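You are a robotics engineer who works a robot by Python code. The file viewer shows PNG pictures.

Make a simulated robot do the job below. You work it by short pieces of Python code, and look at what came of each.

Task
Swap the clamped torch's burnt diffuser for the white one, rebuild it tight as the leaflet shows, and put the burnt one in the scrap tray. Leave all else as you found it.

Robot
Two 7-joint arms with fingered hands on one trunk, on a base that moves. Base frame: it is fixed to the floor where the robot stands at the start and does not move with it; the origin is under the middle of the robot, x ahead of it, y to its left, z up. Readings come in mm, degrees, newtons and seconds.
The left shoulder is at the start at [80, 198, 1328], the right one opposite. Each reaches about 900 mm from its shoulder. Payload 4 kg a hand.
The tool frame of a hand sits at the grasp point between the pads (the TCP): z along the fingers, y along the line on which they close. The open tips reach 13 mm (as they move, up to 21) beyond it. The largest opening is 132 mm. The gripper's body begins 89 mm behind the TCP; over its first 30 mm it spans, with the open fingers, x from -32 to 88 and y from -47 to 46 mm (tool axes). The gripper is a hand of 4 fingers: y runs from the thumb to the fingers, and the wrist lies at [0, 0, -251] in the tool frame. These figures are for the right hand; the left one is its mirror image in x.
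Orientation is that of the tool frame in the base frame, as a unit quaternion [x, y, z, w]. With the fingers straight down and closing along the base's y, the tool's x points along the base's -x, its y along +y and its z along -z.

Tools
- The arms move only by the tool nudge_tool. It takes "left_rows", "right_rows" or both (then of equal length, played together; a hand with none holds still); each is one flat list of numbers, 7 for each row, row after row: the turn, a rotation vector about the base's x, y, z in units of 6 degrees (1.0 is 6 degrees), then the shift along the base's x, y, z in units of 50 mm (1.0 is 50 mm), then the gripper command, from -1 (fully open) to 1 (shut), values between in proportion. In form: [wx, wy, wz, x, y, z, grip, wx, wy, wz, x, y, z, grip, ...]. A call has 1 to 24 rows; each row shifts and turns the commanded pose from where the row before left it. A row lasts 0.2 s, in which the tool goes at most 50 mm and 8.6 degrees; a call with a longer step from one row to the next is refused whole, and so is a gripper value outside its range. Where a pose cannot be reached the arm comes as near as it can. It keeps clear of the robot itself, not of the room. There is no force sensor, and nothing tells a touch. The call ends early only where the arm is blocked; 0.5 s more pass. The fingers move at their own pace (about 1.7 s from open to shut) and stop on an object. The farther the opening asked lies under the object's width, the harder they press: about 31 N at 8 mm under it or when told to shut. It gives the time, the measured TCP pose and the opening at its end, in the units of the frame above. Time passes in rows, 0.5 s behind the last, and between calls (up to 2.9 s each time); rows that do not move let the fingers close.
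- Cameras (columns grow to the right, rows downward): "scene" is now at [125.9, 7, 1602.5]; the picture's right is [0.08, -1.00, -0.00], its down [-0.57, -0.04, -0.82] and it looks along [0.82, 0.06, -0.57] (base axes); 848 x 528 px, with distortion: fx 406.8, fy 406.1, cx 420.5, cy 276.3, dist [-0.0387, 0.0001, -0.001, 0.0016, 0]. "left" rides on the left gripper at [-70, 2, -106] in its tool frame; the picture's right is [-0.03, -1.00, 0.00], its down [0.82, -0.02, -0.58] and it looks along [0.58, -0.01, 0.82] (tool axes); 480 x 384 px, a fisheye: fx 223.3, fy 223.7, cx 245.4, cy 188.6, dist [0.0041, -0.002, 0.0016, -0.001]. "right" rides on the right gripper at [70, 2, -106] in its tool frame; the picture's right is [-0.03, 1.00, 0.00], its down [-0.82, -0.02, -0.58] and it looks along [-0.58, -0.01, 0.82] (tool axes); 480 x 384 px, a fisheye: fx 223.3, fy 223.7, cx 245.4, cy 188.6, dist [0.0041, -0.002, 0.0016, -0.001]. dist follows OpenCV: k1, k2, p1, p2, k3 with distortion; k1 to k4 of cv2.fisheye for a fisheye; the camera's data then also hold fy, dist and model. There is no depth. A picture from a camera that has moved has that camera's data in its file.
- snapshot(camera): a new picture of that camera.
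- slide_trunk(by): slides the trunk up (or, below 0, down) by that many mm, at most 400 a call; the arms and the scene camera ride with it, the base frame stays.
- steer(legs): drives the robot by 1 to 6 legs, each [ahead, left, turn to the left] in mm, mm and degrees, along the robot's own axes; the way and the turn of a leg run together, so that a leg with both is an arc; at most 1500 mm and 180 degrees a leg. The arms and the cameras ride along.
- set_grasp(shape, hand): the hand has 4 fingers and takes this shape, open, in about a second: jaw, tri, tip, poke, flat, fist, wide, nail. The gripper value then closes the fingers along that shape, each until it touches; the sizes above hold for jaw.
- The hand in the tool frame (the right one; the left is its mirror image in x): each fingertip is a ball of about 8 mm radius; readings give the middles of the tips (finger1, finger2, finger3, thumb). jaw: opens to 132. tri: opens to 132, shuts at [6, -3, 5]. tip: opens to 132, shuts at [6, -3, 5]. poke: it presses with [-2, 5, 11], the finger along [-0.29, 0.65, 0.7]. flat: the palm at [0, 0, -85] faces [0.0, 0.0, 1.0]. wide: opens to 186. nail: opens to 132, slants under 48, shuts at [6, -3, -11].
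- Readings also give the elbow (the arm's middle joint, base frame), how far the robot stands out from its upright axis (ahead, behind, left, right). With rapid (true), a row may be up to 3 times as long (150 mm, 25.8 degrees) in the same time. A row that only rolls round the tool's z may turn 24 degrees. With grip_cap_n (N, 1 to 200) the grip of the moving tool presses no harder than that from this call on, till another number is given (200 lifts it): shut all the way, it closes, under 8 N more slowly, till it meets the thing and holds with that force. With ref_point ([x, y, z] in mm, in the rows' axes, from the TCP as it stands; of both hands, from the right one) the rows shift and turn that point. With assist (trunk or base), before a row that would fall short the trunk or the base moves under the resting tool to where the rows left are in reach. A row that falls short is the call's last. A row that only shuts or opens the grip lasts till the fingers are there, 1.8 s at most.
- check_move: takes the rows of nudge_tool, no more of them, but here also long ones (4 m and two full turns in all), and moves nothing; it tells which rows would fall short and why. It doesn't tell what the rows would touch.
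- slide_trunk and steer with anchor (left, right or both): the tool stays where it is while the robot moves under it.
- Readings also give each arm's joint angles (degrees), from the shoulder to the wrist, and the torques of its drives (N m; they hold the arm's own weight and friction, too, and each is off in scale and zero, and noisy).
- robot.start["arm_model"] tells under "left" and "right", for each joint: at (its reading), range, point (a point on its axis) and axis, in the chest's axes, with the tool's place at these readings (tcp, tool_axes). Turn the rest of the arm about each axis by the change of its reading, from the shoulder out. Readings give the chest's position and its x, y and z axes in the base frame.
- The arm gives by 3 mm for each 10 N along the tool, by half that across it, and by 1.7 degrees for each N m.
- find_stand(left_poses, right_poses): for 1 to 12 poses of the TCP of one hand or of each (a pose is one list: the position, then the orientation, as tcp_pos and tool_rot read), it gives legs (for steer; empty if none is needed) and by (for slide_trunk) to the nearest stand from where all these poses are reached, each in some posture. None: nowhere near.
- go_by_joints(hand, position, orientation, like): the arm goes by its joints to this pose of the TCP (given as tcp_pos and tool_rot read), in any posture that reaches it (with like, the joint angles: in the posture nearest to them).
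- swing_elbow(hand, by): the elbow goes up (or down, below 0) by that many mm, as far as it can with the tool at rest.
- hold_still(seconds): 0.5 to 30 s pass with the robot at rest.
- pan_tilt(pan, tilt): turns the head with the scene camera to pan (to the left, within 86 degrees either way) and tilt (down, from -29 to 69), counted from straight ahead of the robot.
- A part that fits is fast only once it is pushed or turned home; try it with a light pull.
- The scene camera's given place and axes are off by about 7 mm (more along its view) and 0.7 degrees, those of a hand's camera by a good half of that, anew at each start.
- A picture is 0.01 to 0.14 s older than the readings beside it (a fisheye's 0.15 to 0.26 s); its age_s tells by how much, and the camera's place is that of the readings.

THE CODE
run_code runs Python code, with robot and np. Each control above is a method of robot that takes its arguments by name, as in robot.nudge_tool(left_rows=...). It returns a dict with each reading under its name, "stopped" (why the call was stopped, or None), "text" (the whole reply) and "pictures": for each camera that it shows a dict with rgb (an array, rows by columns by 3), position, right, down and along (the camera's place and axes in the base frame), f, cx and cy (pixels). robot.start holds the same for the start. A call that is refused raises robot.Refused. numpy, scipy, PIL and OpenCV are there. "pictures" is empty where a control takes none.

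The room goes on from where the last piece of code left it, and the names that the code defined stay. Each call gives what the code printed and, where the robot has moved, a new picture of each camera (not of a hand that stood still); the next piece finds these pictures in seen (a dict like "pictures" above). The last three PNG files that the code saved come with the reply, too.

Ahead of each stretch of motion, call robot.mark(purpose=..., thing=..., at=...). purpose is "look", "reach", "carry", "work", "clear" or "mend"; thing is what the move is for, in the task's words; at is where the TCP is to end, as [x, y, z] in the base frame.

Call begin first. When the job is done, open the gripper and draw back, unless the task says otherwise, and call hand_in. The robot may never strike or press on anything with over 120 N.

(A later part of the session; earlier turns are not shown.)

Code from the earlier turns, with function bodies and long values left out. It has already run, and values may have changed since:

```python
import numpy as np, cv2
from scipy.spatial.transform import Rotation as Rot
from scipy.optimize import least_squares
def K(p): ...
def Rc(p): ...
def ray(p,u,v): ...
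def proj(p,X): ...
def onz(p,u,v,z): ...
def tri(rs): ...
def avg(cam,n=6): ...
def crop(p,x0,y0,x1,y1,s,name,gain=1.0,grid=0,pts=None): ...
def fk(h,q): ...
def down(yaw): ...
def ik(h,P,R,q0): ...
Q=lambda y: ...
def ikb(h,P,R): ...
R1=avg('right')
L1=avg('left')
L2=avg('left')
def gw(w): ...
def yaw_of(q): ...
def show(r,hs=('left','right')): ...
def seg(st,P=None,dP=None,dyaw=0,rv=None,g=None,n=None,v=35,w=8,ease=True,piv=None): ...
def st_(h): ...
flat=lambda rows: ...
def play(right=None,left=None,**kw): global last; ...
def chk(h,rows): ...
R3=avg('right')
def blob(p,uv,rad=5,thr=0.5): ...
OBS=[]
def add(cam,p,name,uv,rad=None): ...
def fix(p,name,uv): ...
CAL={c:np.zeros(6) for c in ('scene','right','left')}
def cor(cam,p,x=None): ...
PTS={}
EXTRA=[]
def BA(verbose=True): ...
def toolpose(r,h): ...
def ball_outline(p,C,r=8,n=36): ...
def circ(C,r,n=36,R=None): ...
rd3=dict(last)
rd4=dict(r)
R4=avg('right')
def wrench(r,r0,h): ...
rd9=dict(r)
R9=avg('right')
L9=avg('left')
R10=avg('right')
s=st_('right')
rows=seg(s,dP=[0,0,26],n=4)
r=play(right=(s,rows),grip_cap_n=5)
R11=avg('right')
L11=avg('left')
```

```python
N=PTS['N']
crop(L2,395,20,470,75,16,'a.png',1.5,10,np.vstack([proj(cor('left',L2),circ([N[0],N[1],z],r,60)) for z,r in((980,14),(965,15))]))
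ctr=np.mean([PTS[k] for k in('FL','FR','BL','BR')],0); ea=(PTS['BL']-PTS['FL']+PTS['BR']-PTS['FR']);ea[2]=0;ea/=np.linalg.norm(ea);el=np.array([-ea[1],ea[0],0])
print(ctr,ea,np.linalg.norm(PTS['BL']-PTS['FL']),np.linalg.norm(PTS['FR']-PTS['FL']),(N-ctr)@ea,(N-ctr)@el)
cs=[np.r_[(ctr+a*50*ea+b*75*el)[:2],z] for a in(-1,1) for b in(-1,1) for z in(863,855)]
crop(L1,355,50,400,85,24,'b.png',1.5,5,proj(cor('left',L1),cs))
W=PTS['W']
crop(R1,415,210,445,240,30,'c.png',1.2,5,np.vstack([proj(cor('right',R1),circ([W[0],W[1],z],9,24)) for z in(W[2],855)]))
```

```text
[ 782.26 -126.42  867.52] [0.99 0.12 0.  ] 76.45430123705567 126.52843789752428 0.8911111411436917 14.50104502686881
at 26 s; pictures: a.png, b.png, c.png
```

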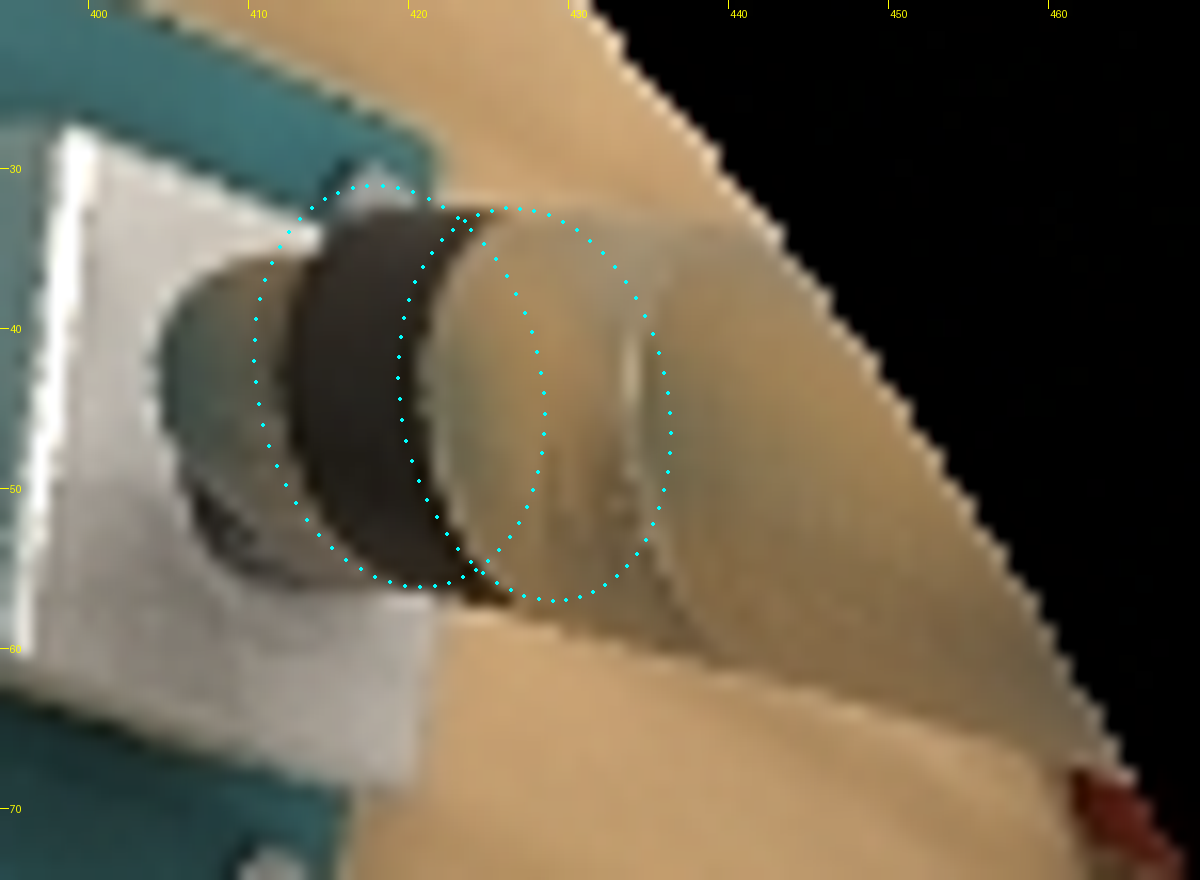

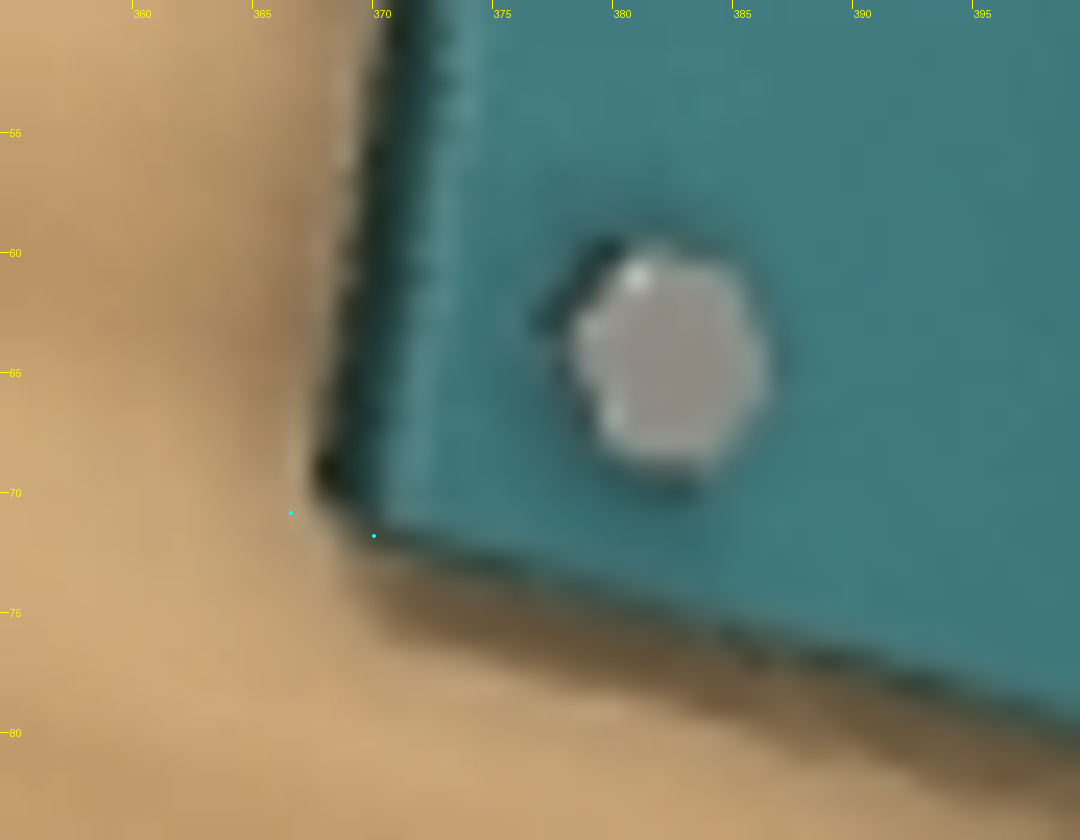

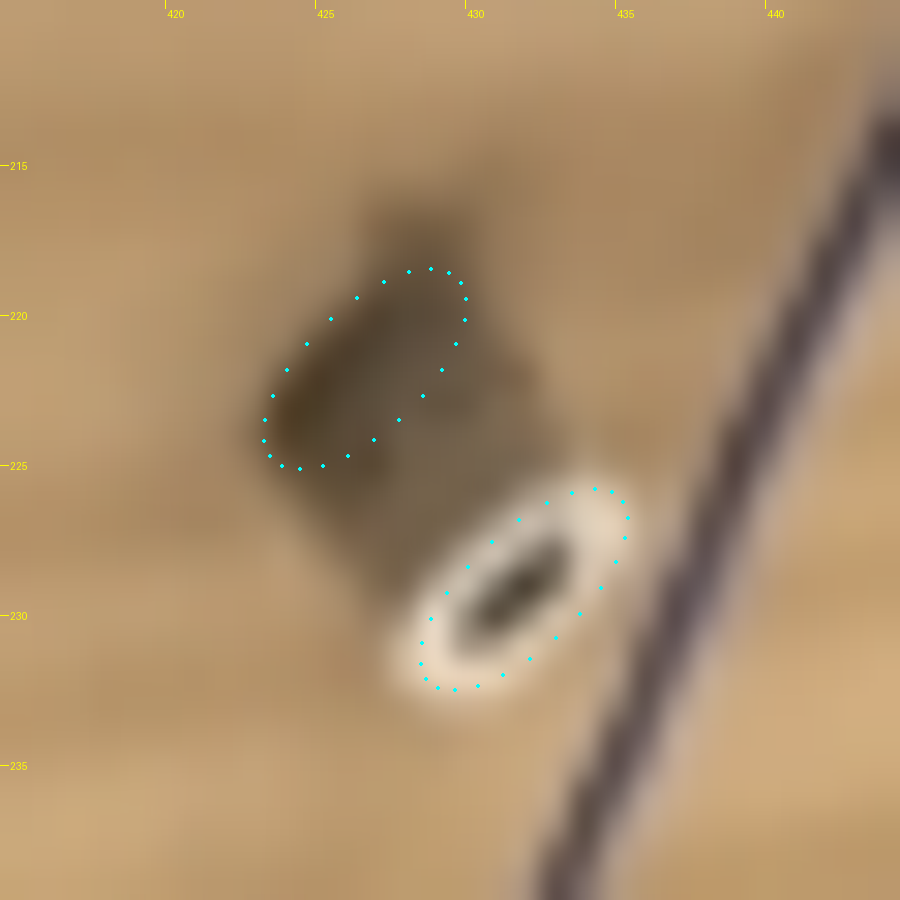

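```python
PARK=np.r_[(N-65*ea-155*el)[:2],906]
s=st_('right'); rows=seg(s,dP=[0,0,62],n=6)
s2=dict(s); rows2=seg(s2,P=PARK+[0,0,190],n=6)+seg(s2,P=PARK+[0,0,8],n=7)
chk('right',rows+rows2); print(PARK)
robot.mark(purpose="carry",thing="torch nozzle",at=[float(x) for x in PARK])
r=play(right=(s,rows)); print(wrench(r,rd9,'right'))
R12=avg('right');L12=avg('left')
crop(R12,165,60,325,270,5,'a.png',1.6,10)
crop(L12,380,0,480,100,8,'b.png',1.5,10)
```

```text
right hand would fall short: row 8, 9, 10 (row 8: joint 3, 6 at its end (1 is at the shoulder); short by 11.0 mm and 0.0 degrees; another posture of the arm reaches the last pose; with assist the robot looks for a place from which the rows are in reach)
right fingertips at the last pose, as now bent (base frame): [[717.0, -268.0, 910.0], [752.0, -262.0, 910.0], [755.0, -282.0, 910.0], [717.0, -281.0, 910.0]]
[ 736.07 -273.78  906.  ]
right t 27.4 pos [780.0, -112.0, 1122.7] cmd [ 779.8 -112.3 1122. ] yaw 7.0 z [ -0.12   0.11 -57.3 ] w 0.2
   tips [[17.5, 8.0, 5.1], [-18.0, 9.9, 4.7], [-18.2, -9.7, 4.7], [18.7, -4.9, 4.4]] 
   q [-19.0, -13.3, 93.0, 37.5, 109.0, 160.6, 37.9] tau [-0.73, 11.05, 17.9, 6.38, -0.06, 0.13, -0.06]
(array([ 0.19, -0.41,  1.29]), array([0.07, 0.12, 0.05]))
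at 27 s; pictures: scene, right, a.png, b.png
```

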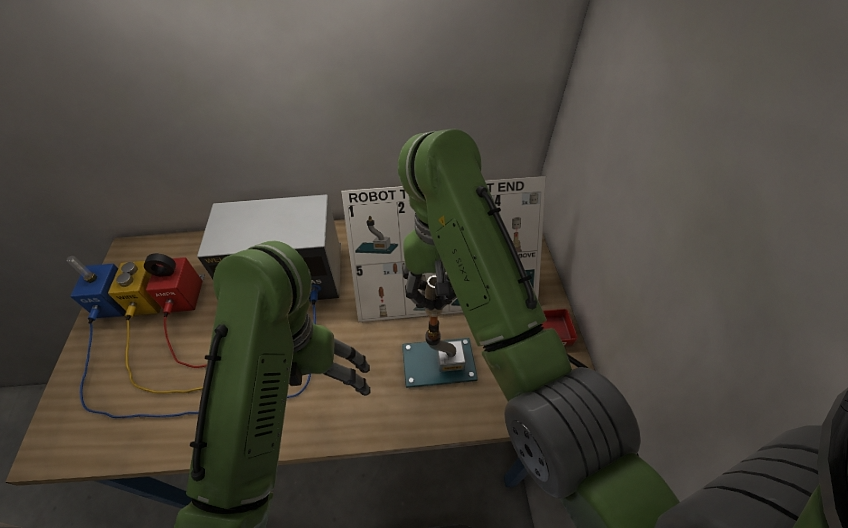

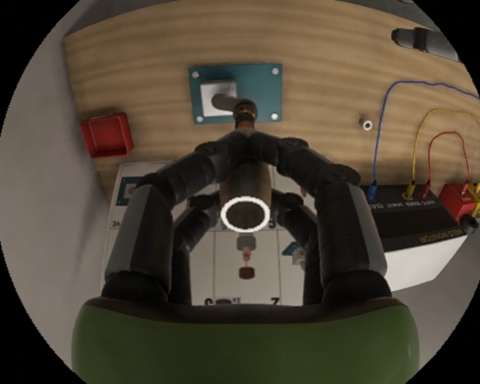

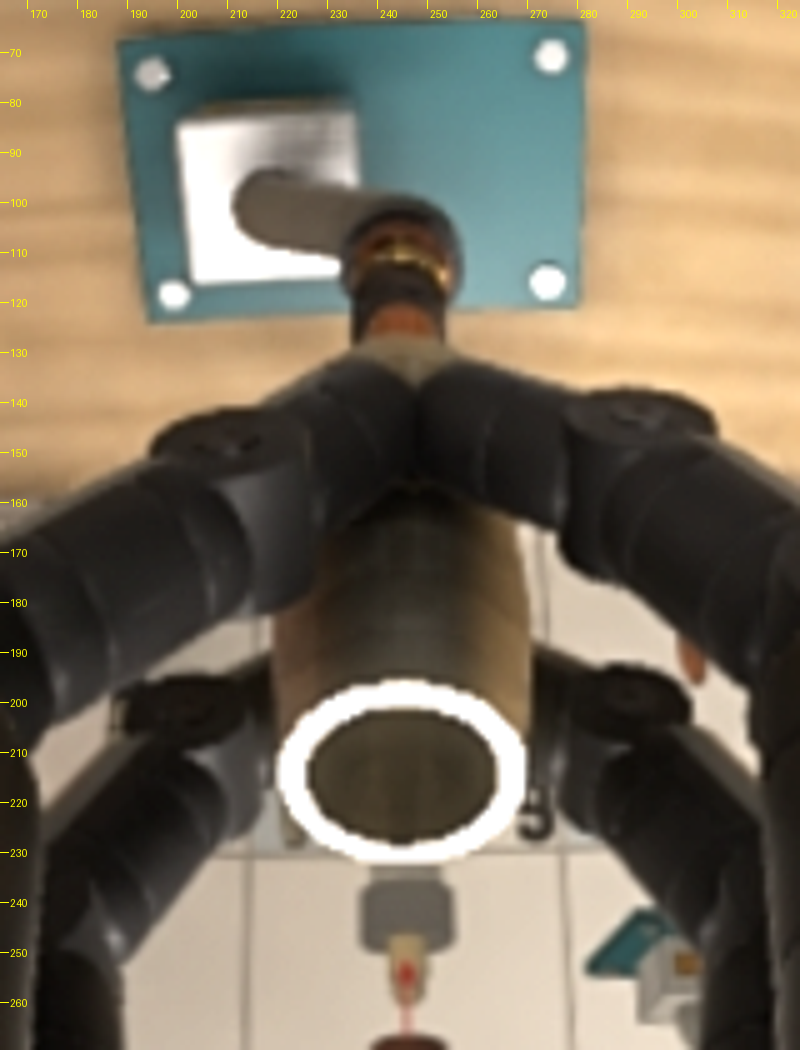

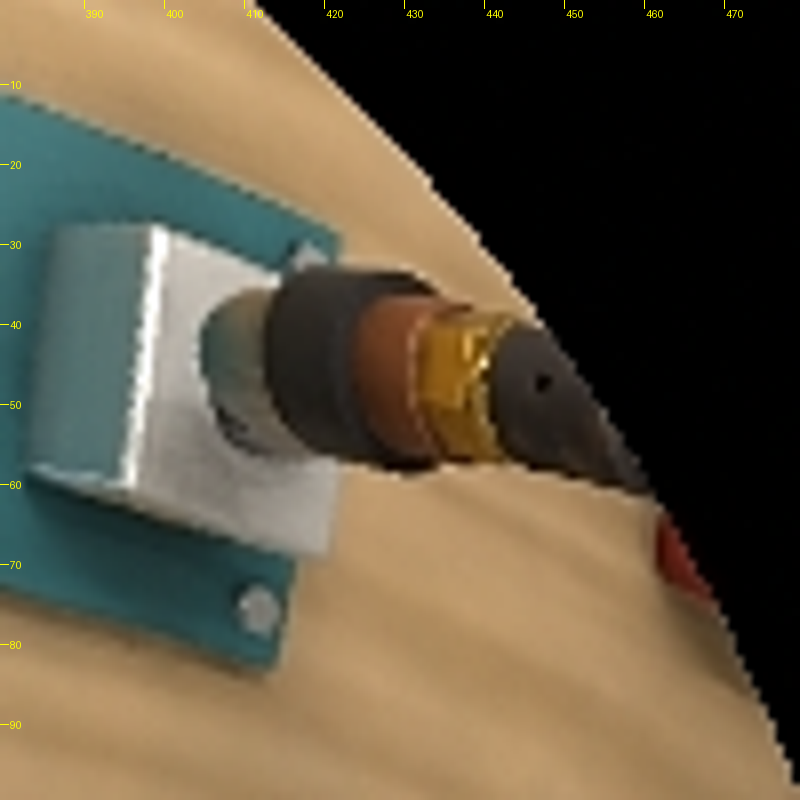

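```python
from scipy.interpolate import PchipInterpolator, CubicSpline
def path(st,way,dyaw=0,rv=None,g=None,v=34,n=None,piv=None,gspan=(0,1),rspan=(0,1)):
    pv=np.zeros(3) if piv is None else np.array(piv,float)
    R0_=st['R'];g0=st['g'];g1=g0 if g is None else g
    rv=np.array([0,0,dyaw],float) if rv is None else np.array(rv,float)
    A=np.array([st['P']+R0_.apply(pv)]+[np.array(w,float) for w in way])
    d=np.r_[0,np.cumsum(np.linalg.norm(np.diff(A,axis=0),axis=1))]
    sp=PchipInterpolator(d/d[-1],A)
    if n is None: n=int(np.ceil(1.35*d[-1]/v))
    t=np.arange(n+1)/n; s=0.7*(3*t**2-2*t**3)+0.3*t
    fr=np.clip((t-rspan[0])/(rspan[1]-rspan[0]),0,1); fg=np.clip((t-gspan[0])/(gspan[1]-gspan[0]),0,1)
    rows=[];Pp=st['P']
    for i in range(1,n+1):
        Ri=Rot.from_rotvec(np.radians(rv*fr[i]))*R0_; Pi=sp(s[i])-Ri.apply(pv)
        rows.append(list(rv*(fr[i]-fr[i-1])/6)+list((Pi-Pp)/50)+[g0+(g1-g0)*fg[i]]);Pp=Pi
    st['P']=Pp;st['R']=Ri;st['g']=g1
    return rows
s=st_('right'); rows=path(s,[[788,-150,1117],[775,-225,1045],[738,-272,950],PARK+[0,0,8]])
t=robot.check_move(right_rows=flat(rows))['text']; print(t)
if t.startswith('every'):
    r=play(right=(s,rows)); rd13=dict(r)
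    R13=avg('right'); S13=avg('scene')
    crop(R13,165,60,325,270,5,'a.png',1.6,10)
    crop(S13,400,280,470,370,10,'b.png',1.4,10)
```

```text
every row is in reach
right fingertips at the last pose, as now bent (base frame): [[717.0, -268.0, 910.0], [752.0, -262.0, 910.0], [755.0, -282.0, 910.0], [717.0, -282.0, 910.0]]
right t 30.3 pos [735.9, -274.0, 915.6] cmd [ 736.1 -273.8  914. ] yaw 7.0 z [ -0.12   0.11 -57.3 ] w 0.2
   tips [[17.5, 8.0, 5.1], [-18.0, 9.9, 4.7], [-18.2, -9.7, 4.7], [18.7, -4.9, 4.4]] 
   q [3.1, -30.1, 59.6, 71.1, 135.8, 125.6, 42.6] tau [-0.73, 7.33, 15.15, 6.77, 0.11, 0.03, 0.06]
at 30 s; pictures: scene, right, a.png, b.png
```

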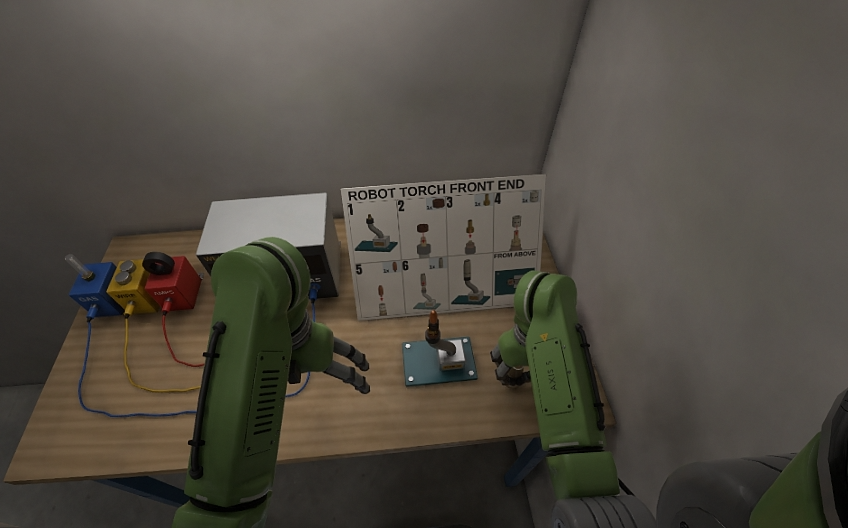

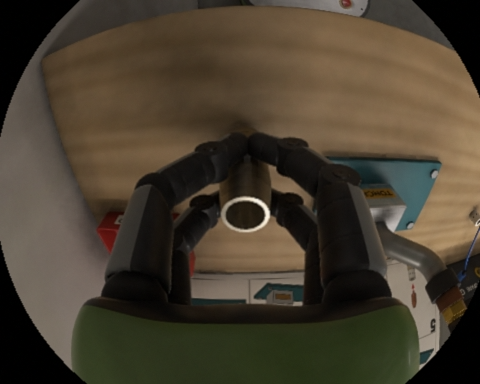

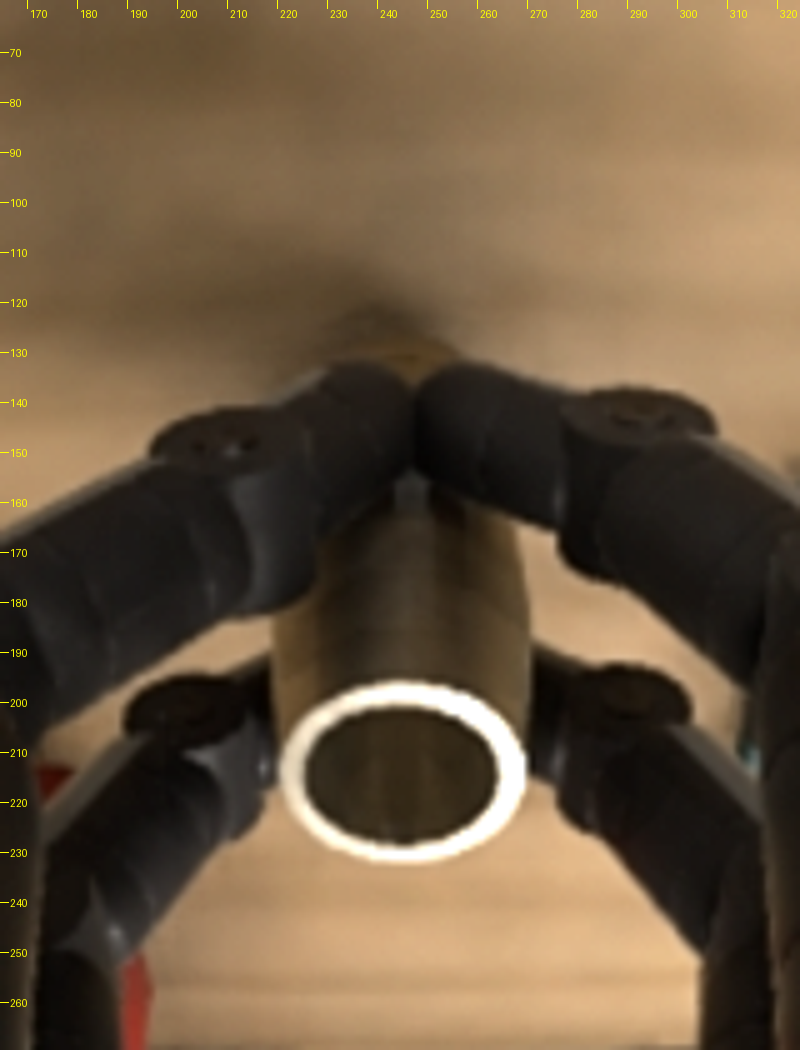

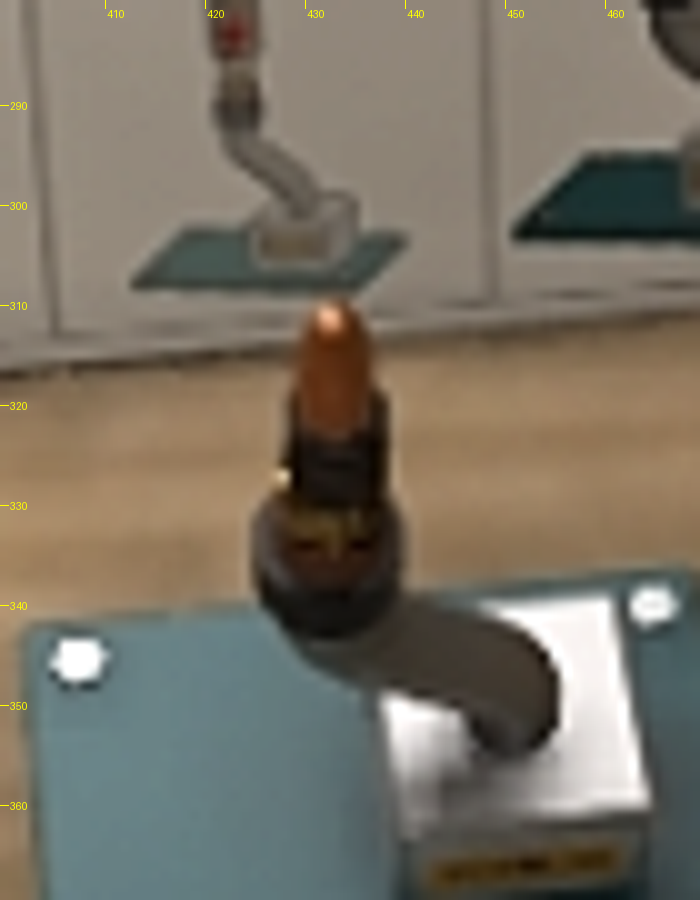

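```python
s=st_('right'); rows=seg(s,dP=[0,0,-9],n=3)
r=play(right=(s,rows)); print(wrench(r,rd13,'right'))
R14=avg('right')
crop(R14,200,100,290,240,7,'a.png',1.8,10)
```

```text
right t 31.3 pos [735.1, -274.3, 908.0] cmd [ 736.1 -273.8  905. ] yaw 7.0 z [ -0.11  -0.01 -57.3 ] w 0.2
   tips [[17.5, 8.0, 5.1], [-18.0, 9.9, 4.7], [-18.2, -9.7, 4.7], [18.7, -4.9, 4.4]] 
   q [3.2, -29.6, 58.1, 71.1, 136.8, 123.9, 43.7] tau [-0.76, 5.78, 13.19, 6.31, 0.17, -0.03, 0.03]
(array([-1.37, -0.01, -2.51]), array([ 0.05, -0.43,  0.03]))
at 31 s; pictures: scene, right, a.png
```

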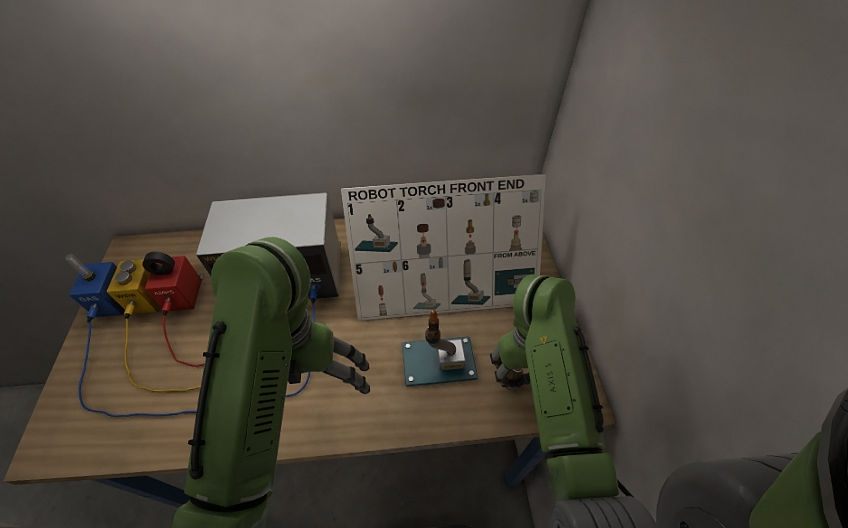

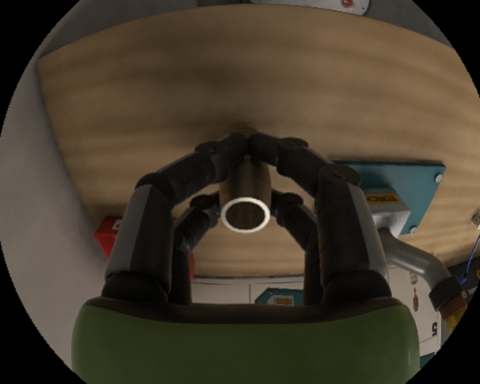

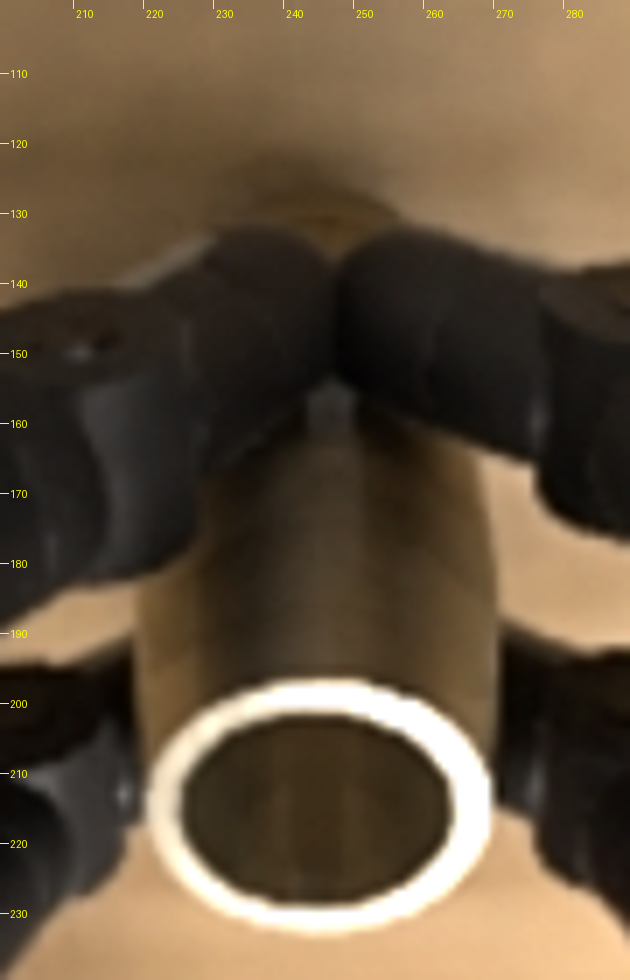

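```python
robot.mark(purpose="clear",thing="torch nozzle",at=[736,-274,905])
s=st_('right'); rows=seg(s,g=gw(8),n=3)+seg(s,g=gw(36),n=3)
r=play(right=(s,rows)); rd15=dict(r)
R15=avg('right')
crop(R15,180,100,310,240,7,'a.png',1.8,10)
```

```text
right t 33.8 pos [736.6, -274.2, 906.0] cmd [ 736.1 -273.8  905. ] yaw 7.0 z [ -0.12   0.11 -57.3 ] w 34.9
   tips [[17.7, 26.0, 6.4], [-17.7, 25.5, 5.9], [-18.2, -26.5, 4.9], [18.0, -25.5, 5.0]] 
   q [3.2, -29.5, 57.9, 71.0, 137.0, 123.7, 43.8] tau [-0.57, 6.38, 14.57, 6.64, -0.01, 0.1, -0.02]
at 34 s; pictures: scene, right, a.png
```

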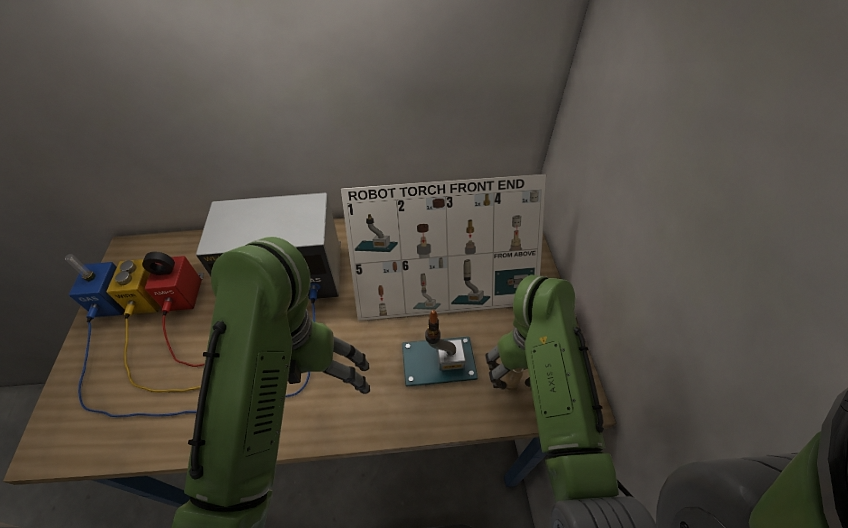

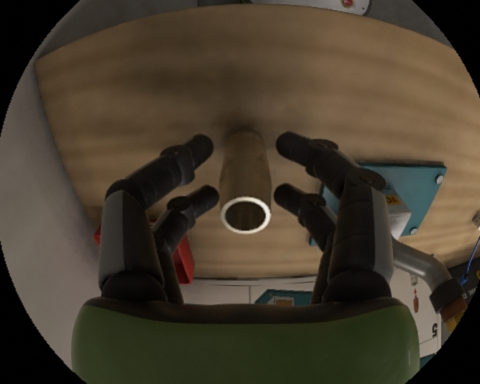

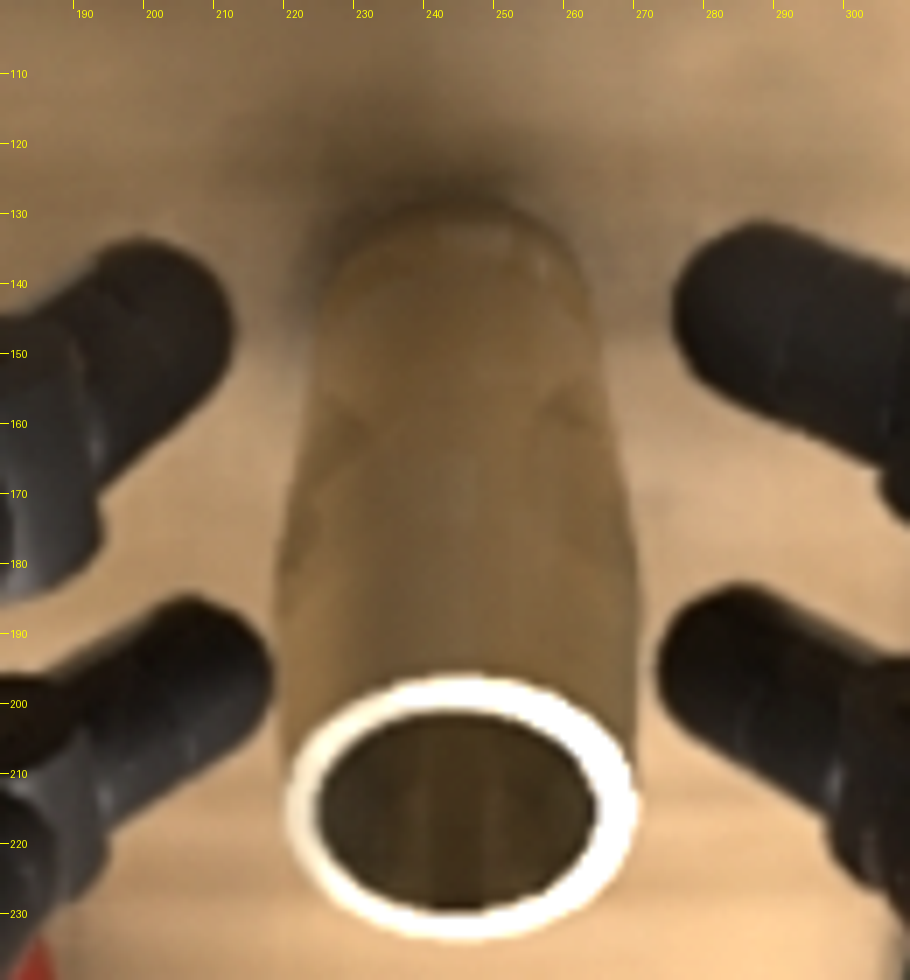

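```python
AX=np.array([780.3,-112.2,0]); PL=np.array([-18.,0,5]); PR=np.array([18.,0,5])
Z=lambda z,A=None:np.r_[(AX if A is None else A)[:2],z]
sr=st_('right'); rr=path(sr,[PARK+[0,0,55],[738,-295,1050]],n=9)
sl=st_('left'); rl=path(sl,[Z(1082)],g=gw(32),n=9,piv=PL)
t=robot.check_move(right_rows=flat(rr),left_rows=flat(rl))['text']; print(t)
if t.startswith('every'):
    robot.mark(purpose="reach",thing="contact tip",at=[float(x) for x in sl['P']])
    r=play(right=(sr,rr),left=(sl,rl)); rd16=dict(r)
    L16=avg('left'); R16=avg('right')
    crop(L16,180,50,320,220,7,'a.png',1.4,10)
```

```text
every row is in reach
left fingertips at the last pose, as now bent (base frame): [[770.0, -38.0, 1083.0], [735.0, -43.0, 1083.0], [753.0, -190.0, 1083.0], [788.0, -185.0, 1083.0]]
right fingertips at the last pose, as now bent (base frame): [[717.0, -272.0, 1045.0], [752.0, -267.0, 1045.0], [759.0, -319.0, 1045.0], [723.0, -323.0, 1046.0]]
right t 36.8 pos [738.1, -295.8, 1051.2] cmd [ 738. -295. 1050.] yaw 7.0 z [ -0.12   0.11 -57.3 ] w 34.8
   tips [[17.7, 26.0, 6.4], [-17.7, 25.5, 5.9], [-18.2, -26.5, 4.9], [18.0, -25.5, 5.0]] 
   q [6.6, -36.6, 83.3, 69.1, 112.8, 156.4, 16.1] tau [-1.11, 6.69, 16.02, 6.09, -0.05, 0.14, -0.03]
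left t 36.8 pos [762.3, -112.3, 1086.9] cmd [ 762.4 -114.4 1087. ] yaw 7.1 z [ -0.11  -0.01 -57.3 ] w 31.4
   tips [[-18.1, 23.4, 5.2], [16.9, 22.9, 5.2], [17.7, -22.7, 5.3], [-18.6, -23.8, 5.0]] 
   q [-34.0, -2.4, 76.1, 40.9, 116.1, 152.4, -119.9] tau [1.05, 13.0, 11.98, 6.37, -0.05, -0.02, 0.07]
at 37 s; pictures: scene, right, left, a.png
```

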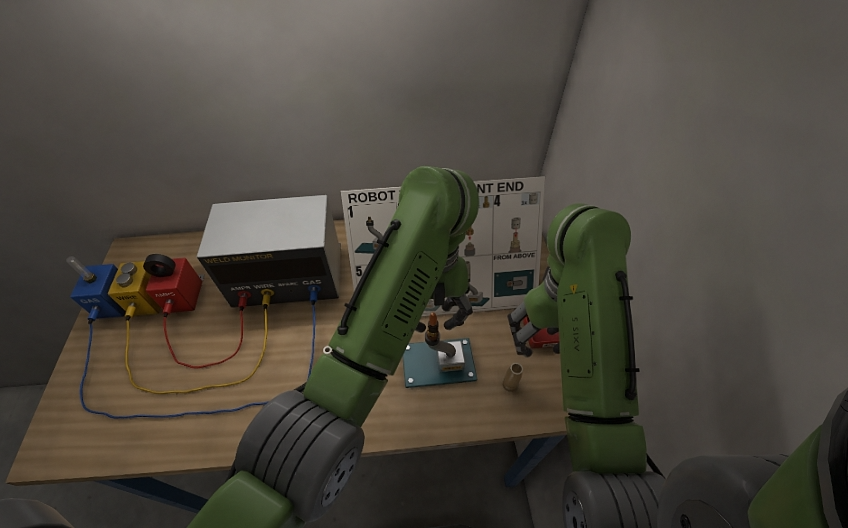

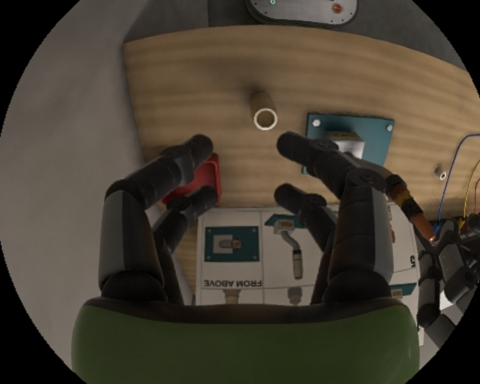

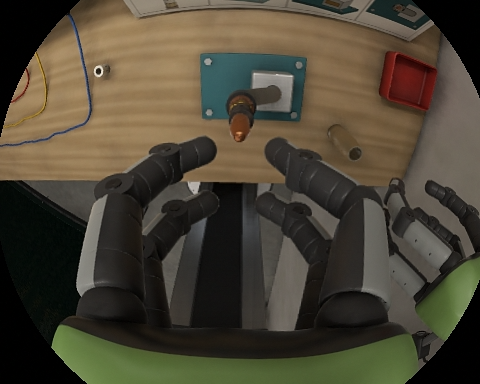

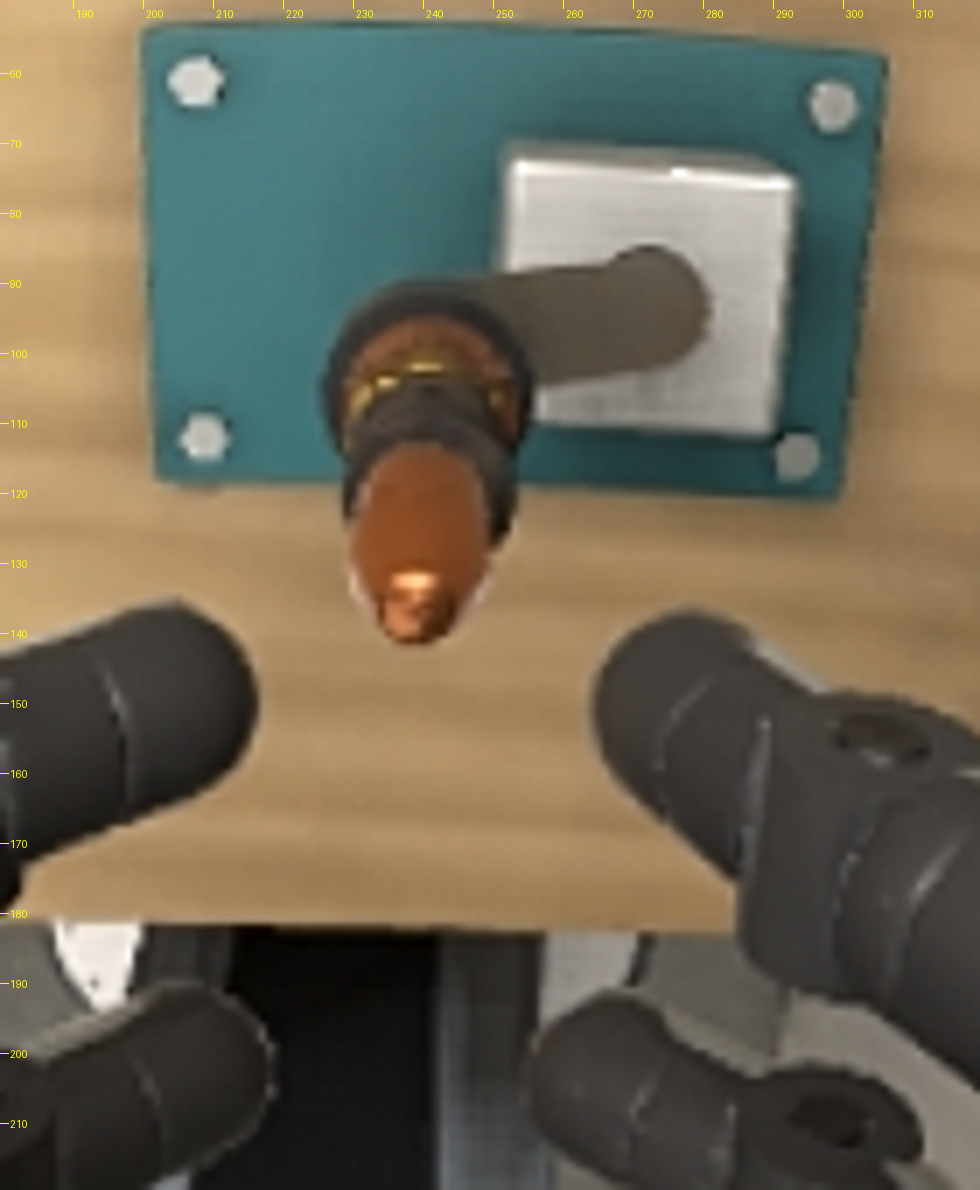

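```python
def blobB(p,uv,rad):
    q=dict(p); a=p['rgb'].astype(float); q['rgb']=np.minimum(a[...,0:1],a[...,2:3]*1.15); return blob(q,uv,rad)
def autobolts(cam,p,names=('FL','FR','BL','BR'),rad=6,do=True):
    out=[]
    for n in names:
        e=proj(cor(cam,p),PTS[n]); u=blobB(p,e,rad); print(cam,n,e,u-e); out.append(u)
        if do: add(cam,p,n,u)
    return out
autobolts('left',L16); autobolts('right',R16,('FL','FR')); autobolts('right',R12,('FL','BL','BR'),5); autobolts('right',R15,('FL','BL'),5)
crop(R16,375,160,465,270,10,'a.png',1.6,10)
crop(L16,85,55,120,90,20,'b.png',1.1,5,[proj(cor('left',L16),PTS['W'])])
crop(L16,220,85,260,150,16,'c.png',1.3,5)
```

```text
left FL [211.57 111.24] [-2.88  0.89]
left FR [295.72 114.12] [-2.33  0.55]
left BL [210.66  60.46] [-3.18  0.78]
left BR [300.68  64.49] [-2.18  0.08]
right FL [389.15 127.4 ] [0.8  0.77]
right FR [315.85 122.4 ] [0.08 0.17]
right FL [275.11  69.78] [-0.31  1.01]
right BL [274.29 114.82] [-0.15  1.2 ]
right BR [199.58 117.2 ] [-0.19  1.3 ]
right FL [438.88 177.44] [1.2  2.09]
right BL [412.99 229.95] [0.59 1.36]
at 37 s; pictures: a.png, b.png, c.png
```

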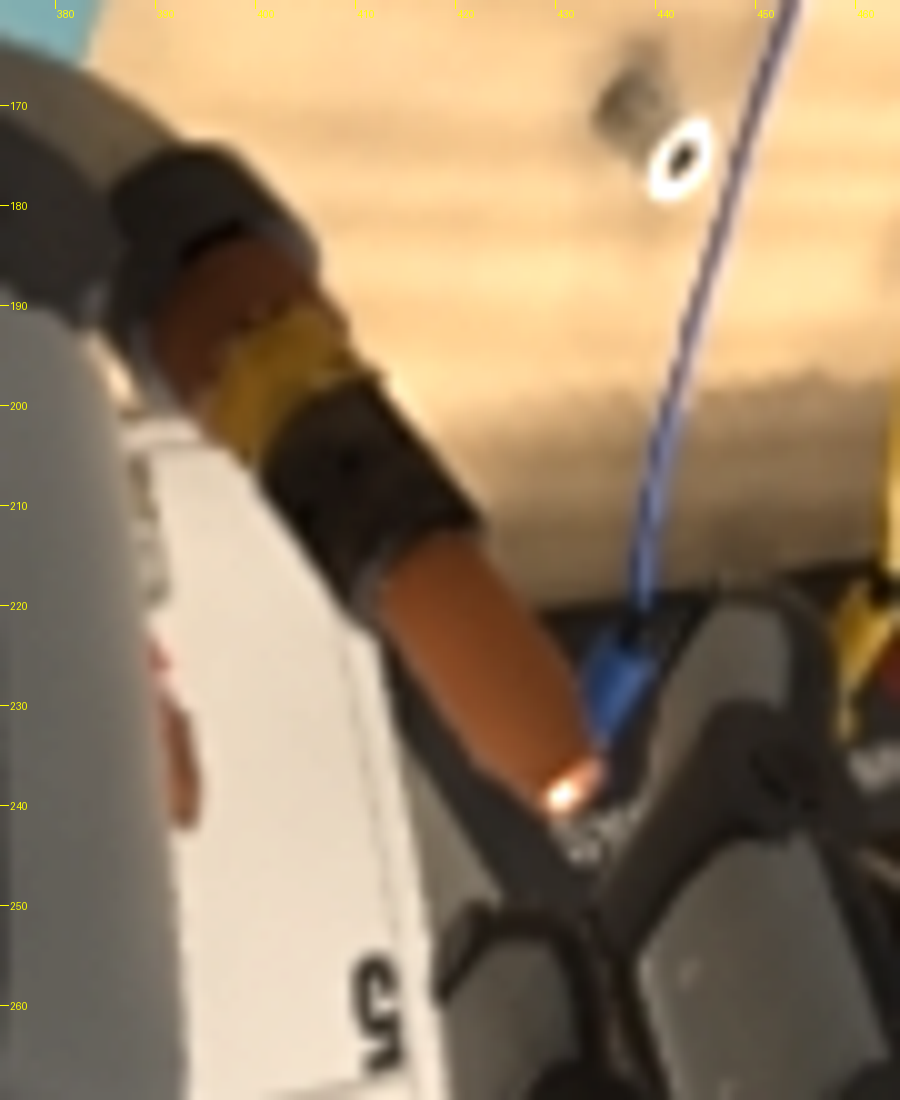

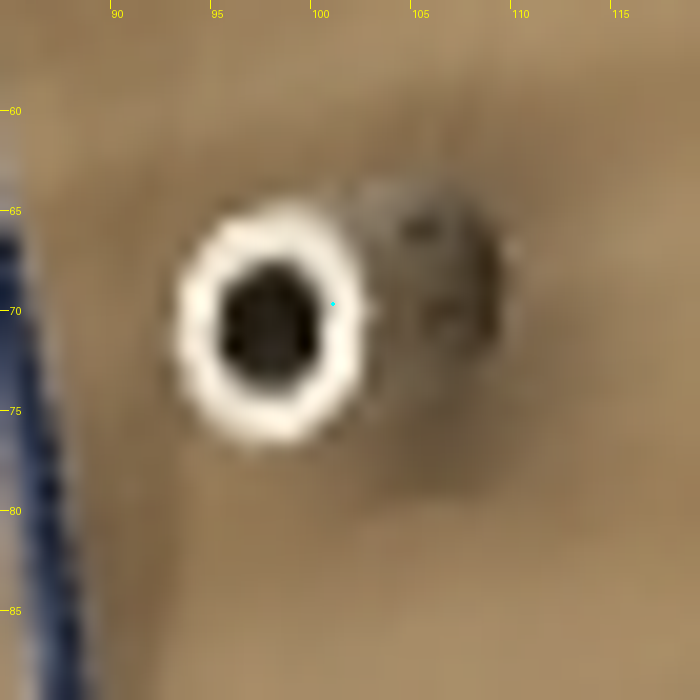

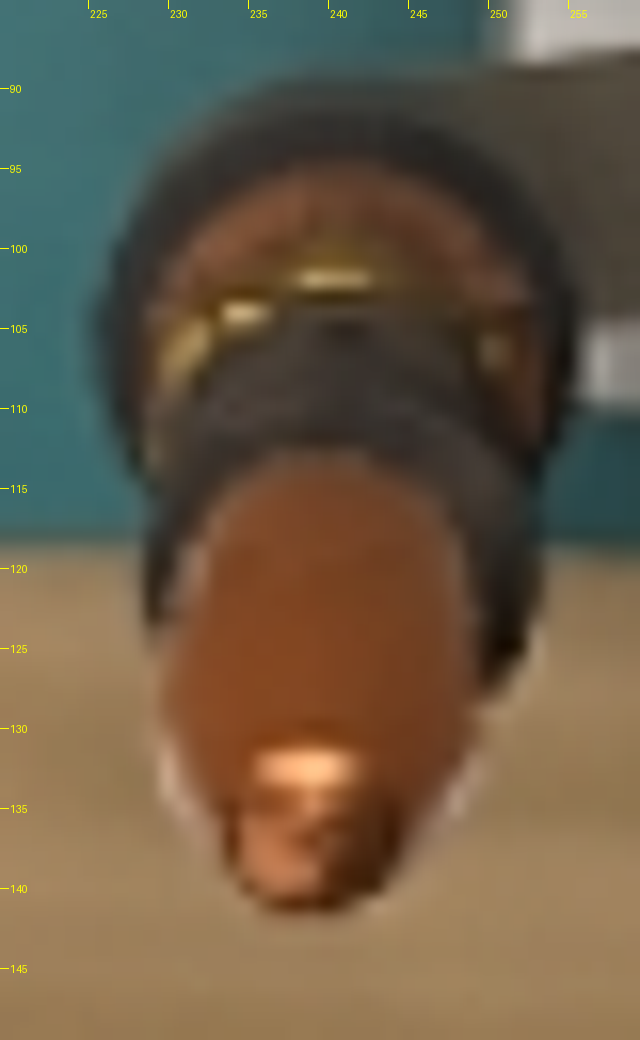

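```python
add('left',L16,'W',(98.0,70.8));add('right',R16,'W',(442.5,175.4))
add('left',L16,'T',(238.7,136.3));add('right',R16,'T',(431.7,238.0));add('right',R4,'T',(243.7,210.3));add('right',R3,'T',(243.6,156));
import inspect
def BA(verbose=True,sp=.7):
    names=sorted({o[2] for o in OBS}); cams=list(CAL)
    pics=[]
    for o in OBS:
        if not any(o[1] is q for q in pics): pics.append(o[1])
    idx=[[i for i,q in enumerate(pics) if q is o[1]][0] for o in OBS]
    X0=[PTS[n] if n in PTS else tri([ray(cor(o[0],o[1]),*o[3]) for o in OBS if o[2]==n])[0] for n in names]
    def un(x): return {c:x[6*i:6*i+6] for i,c in enumerate(cams)},{n:x[18+3*i:21+3*i] for i,n in enumerate(names)},x[18+3*len(names):].reshape(-1,6)
    grp={i:[o for o,j in zip(OBS,idx) if j==i] for i in range(len(pics))}
    order=[o for i in grp for o in grp[i]]
    def f(x):
        cal,pts,pp=un(x); res=[]
        for i,os_ in grp.items():
            c=cor(os_[0][0],pics[i],cal[os_[0][0]]+pp[i])
            res+=list(((np.atleast_2d(proj(c,[pts[o[2]] for o in os_]))-[o[3] for o in os_])/0.3).ravel())
        for c in cams: res+=list(cal[c]/(np.array([4,4,6,.45,.45,.45])*(1 if c=='scene' else .6)))
        res+=list((pp/np.array([sp,sp,sp,.08,.08,.08])).ravel())
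        res+=[(pts[n][2]-pts['FL'][2])/.2 for n in('FR','BL','BR')]
        for e in EXTRA: res+=list(e(cal,pts))
        return np.array(res)
    s=least_squares(f,np.r_[np.concatenate([CAL[c] for c in cams]),np.ravel(X0),np.zeros(6*len(pics))],loss='soft_l1',f_scale=2,max_nfev=25)
    cal,pts,pp=un(s.x); CAL.update(cal); PTS.update(pts)
    for q,d in zip(pics,pp): q['pp']=d
    sd=np.sqrt(np.diag(np.linalg.inv(s.jac.T@s.jac))); c2,p2,_=un(sd)
    for c in cams: print(c,CAL[c],c2[c])
    for n in names: print(n,PTS[n],p2[n])
    r=s.fun[:2*len(OBS)].reshape(-1,2)*.3; print('rms px',np.sqrt((r**2).mean()),'worst',[(order[i][0],order[i][2],r[i]) for i in np.argsort(-np.abs(r).max(1))[:3]])
def corp(cam,p): return cor(cam,p,CAL[cam]+p.get('pp',0))
EXTRA[:]=[lambda cal,pts:(pts['T'][:2]-pts['N'][:2])/.3]
BA()
# camera in the tool frame
def tcam(h,cal=None):
    p=dict(robot.start['pictures'][h]); m=1 if h=='right' else -1
    p['position']=np.array([69.8*m,1.6,-106.1])
    p['right'],p['down'],p['along']=TAX[h]; return cor(h,p,cal)
TAX={}
for h,pp in(('right',R3),('left',L16)):
    P,R=toolpose(rd3 if h=='right' else rd16,h); TAX[h]=R.inv().apply(Rc(pp).T); print(TAX[h].round(4).tolist(),R.inv().apply(pp['position']-P))
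p=tcam('left')
crop(L16,180,120,320,220,8,'a.png',1.4,10,np.vstack([ball_outline(p,np.array(t)) for t in rd16['left_fingertips']]))
```

```text
scene [-3.97  5.57  1.27  1.11  0.22  0.73] [2.56 2.87 3.03 0.19 0.17 0.15]
right [ 1.44  1.24 -4.5  -0.3   0.06 -0.01] [1.85 1.92 2.1  0.13 0.12 0.11]
left [ 2.77 -1.35 -0.02 -0.18  0.4   0.02] [1.9  1.96 2.13 0.19 0.14 0.13]
BL [811.87 -59.33 870.93] [1.99 2.   2.26]
BR [ 827.39 -184.08  870.9 ] [2.02 2.02 2.26]
FL [736.45 -68.52 870.93] [1.96 1.97 2.25]
FR [ 751.94 -193.61  870.83] [1.98 1.99 2.26]
N [ 780.36 -111.56 1063.16] [1.88 1.88 2.16]
T [ 780.31 -111.52 1060.43] [1.86 1.88 2.14]
W [797.52 112.5  879.48] [2.02 2.17 2.4 ]
rms px 0.13265857243966966 worst [('right', 'FL', array([-0.47, -0.44])), ('right', 'BR', array([ 0.03, -0.42])), ('right', 'BR', array([0.07, 0.33]))]
[[-0.028, 0.9996, -0.0012], [-0.8175, -0.0236, -0.5755], [-0.5753, -0.0151, 0.8178]] [  69.44    0.75 -105.96]
[[-0.0229, -0.9997, 0.0018], [0.8175, -0.0197, -0.5756], [0.5755, -0.0117, 0.8177]] [ -69.83    0.04 -106.44]
at 37 s; pictures: a.png
```

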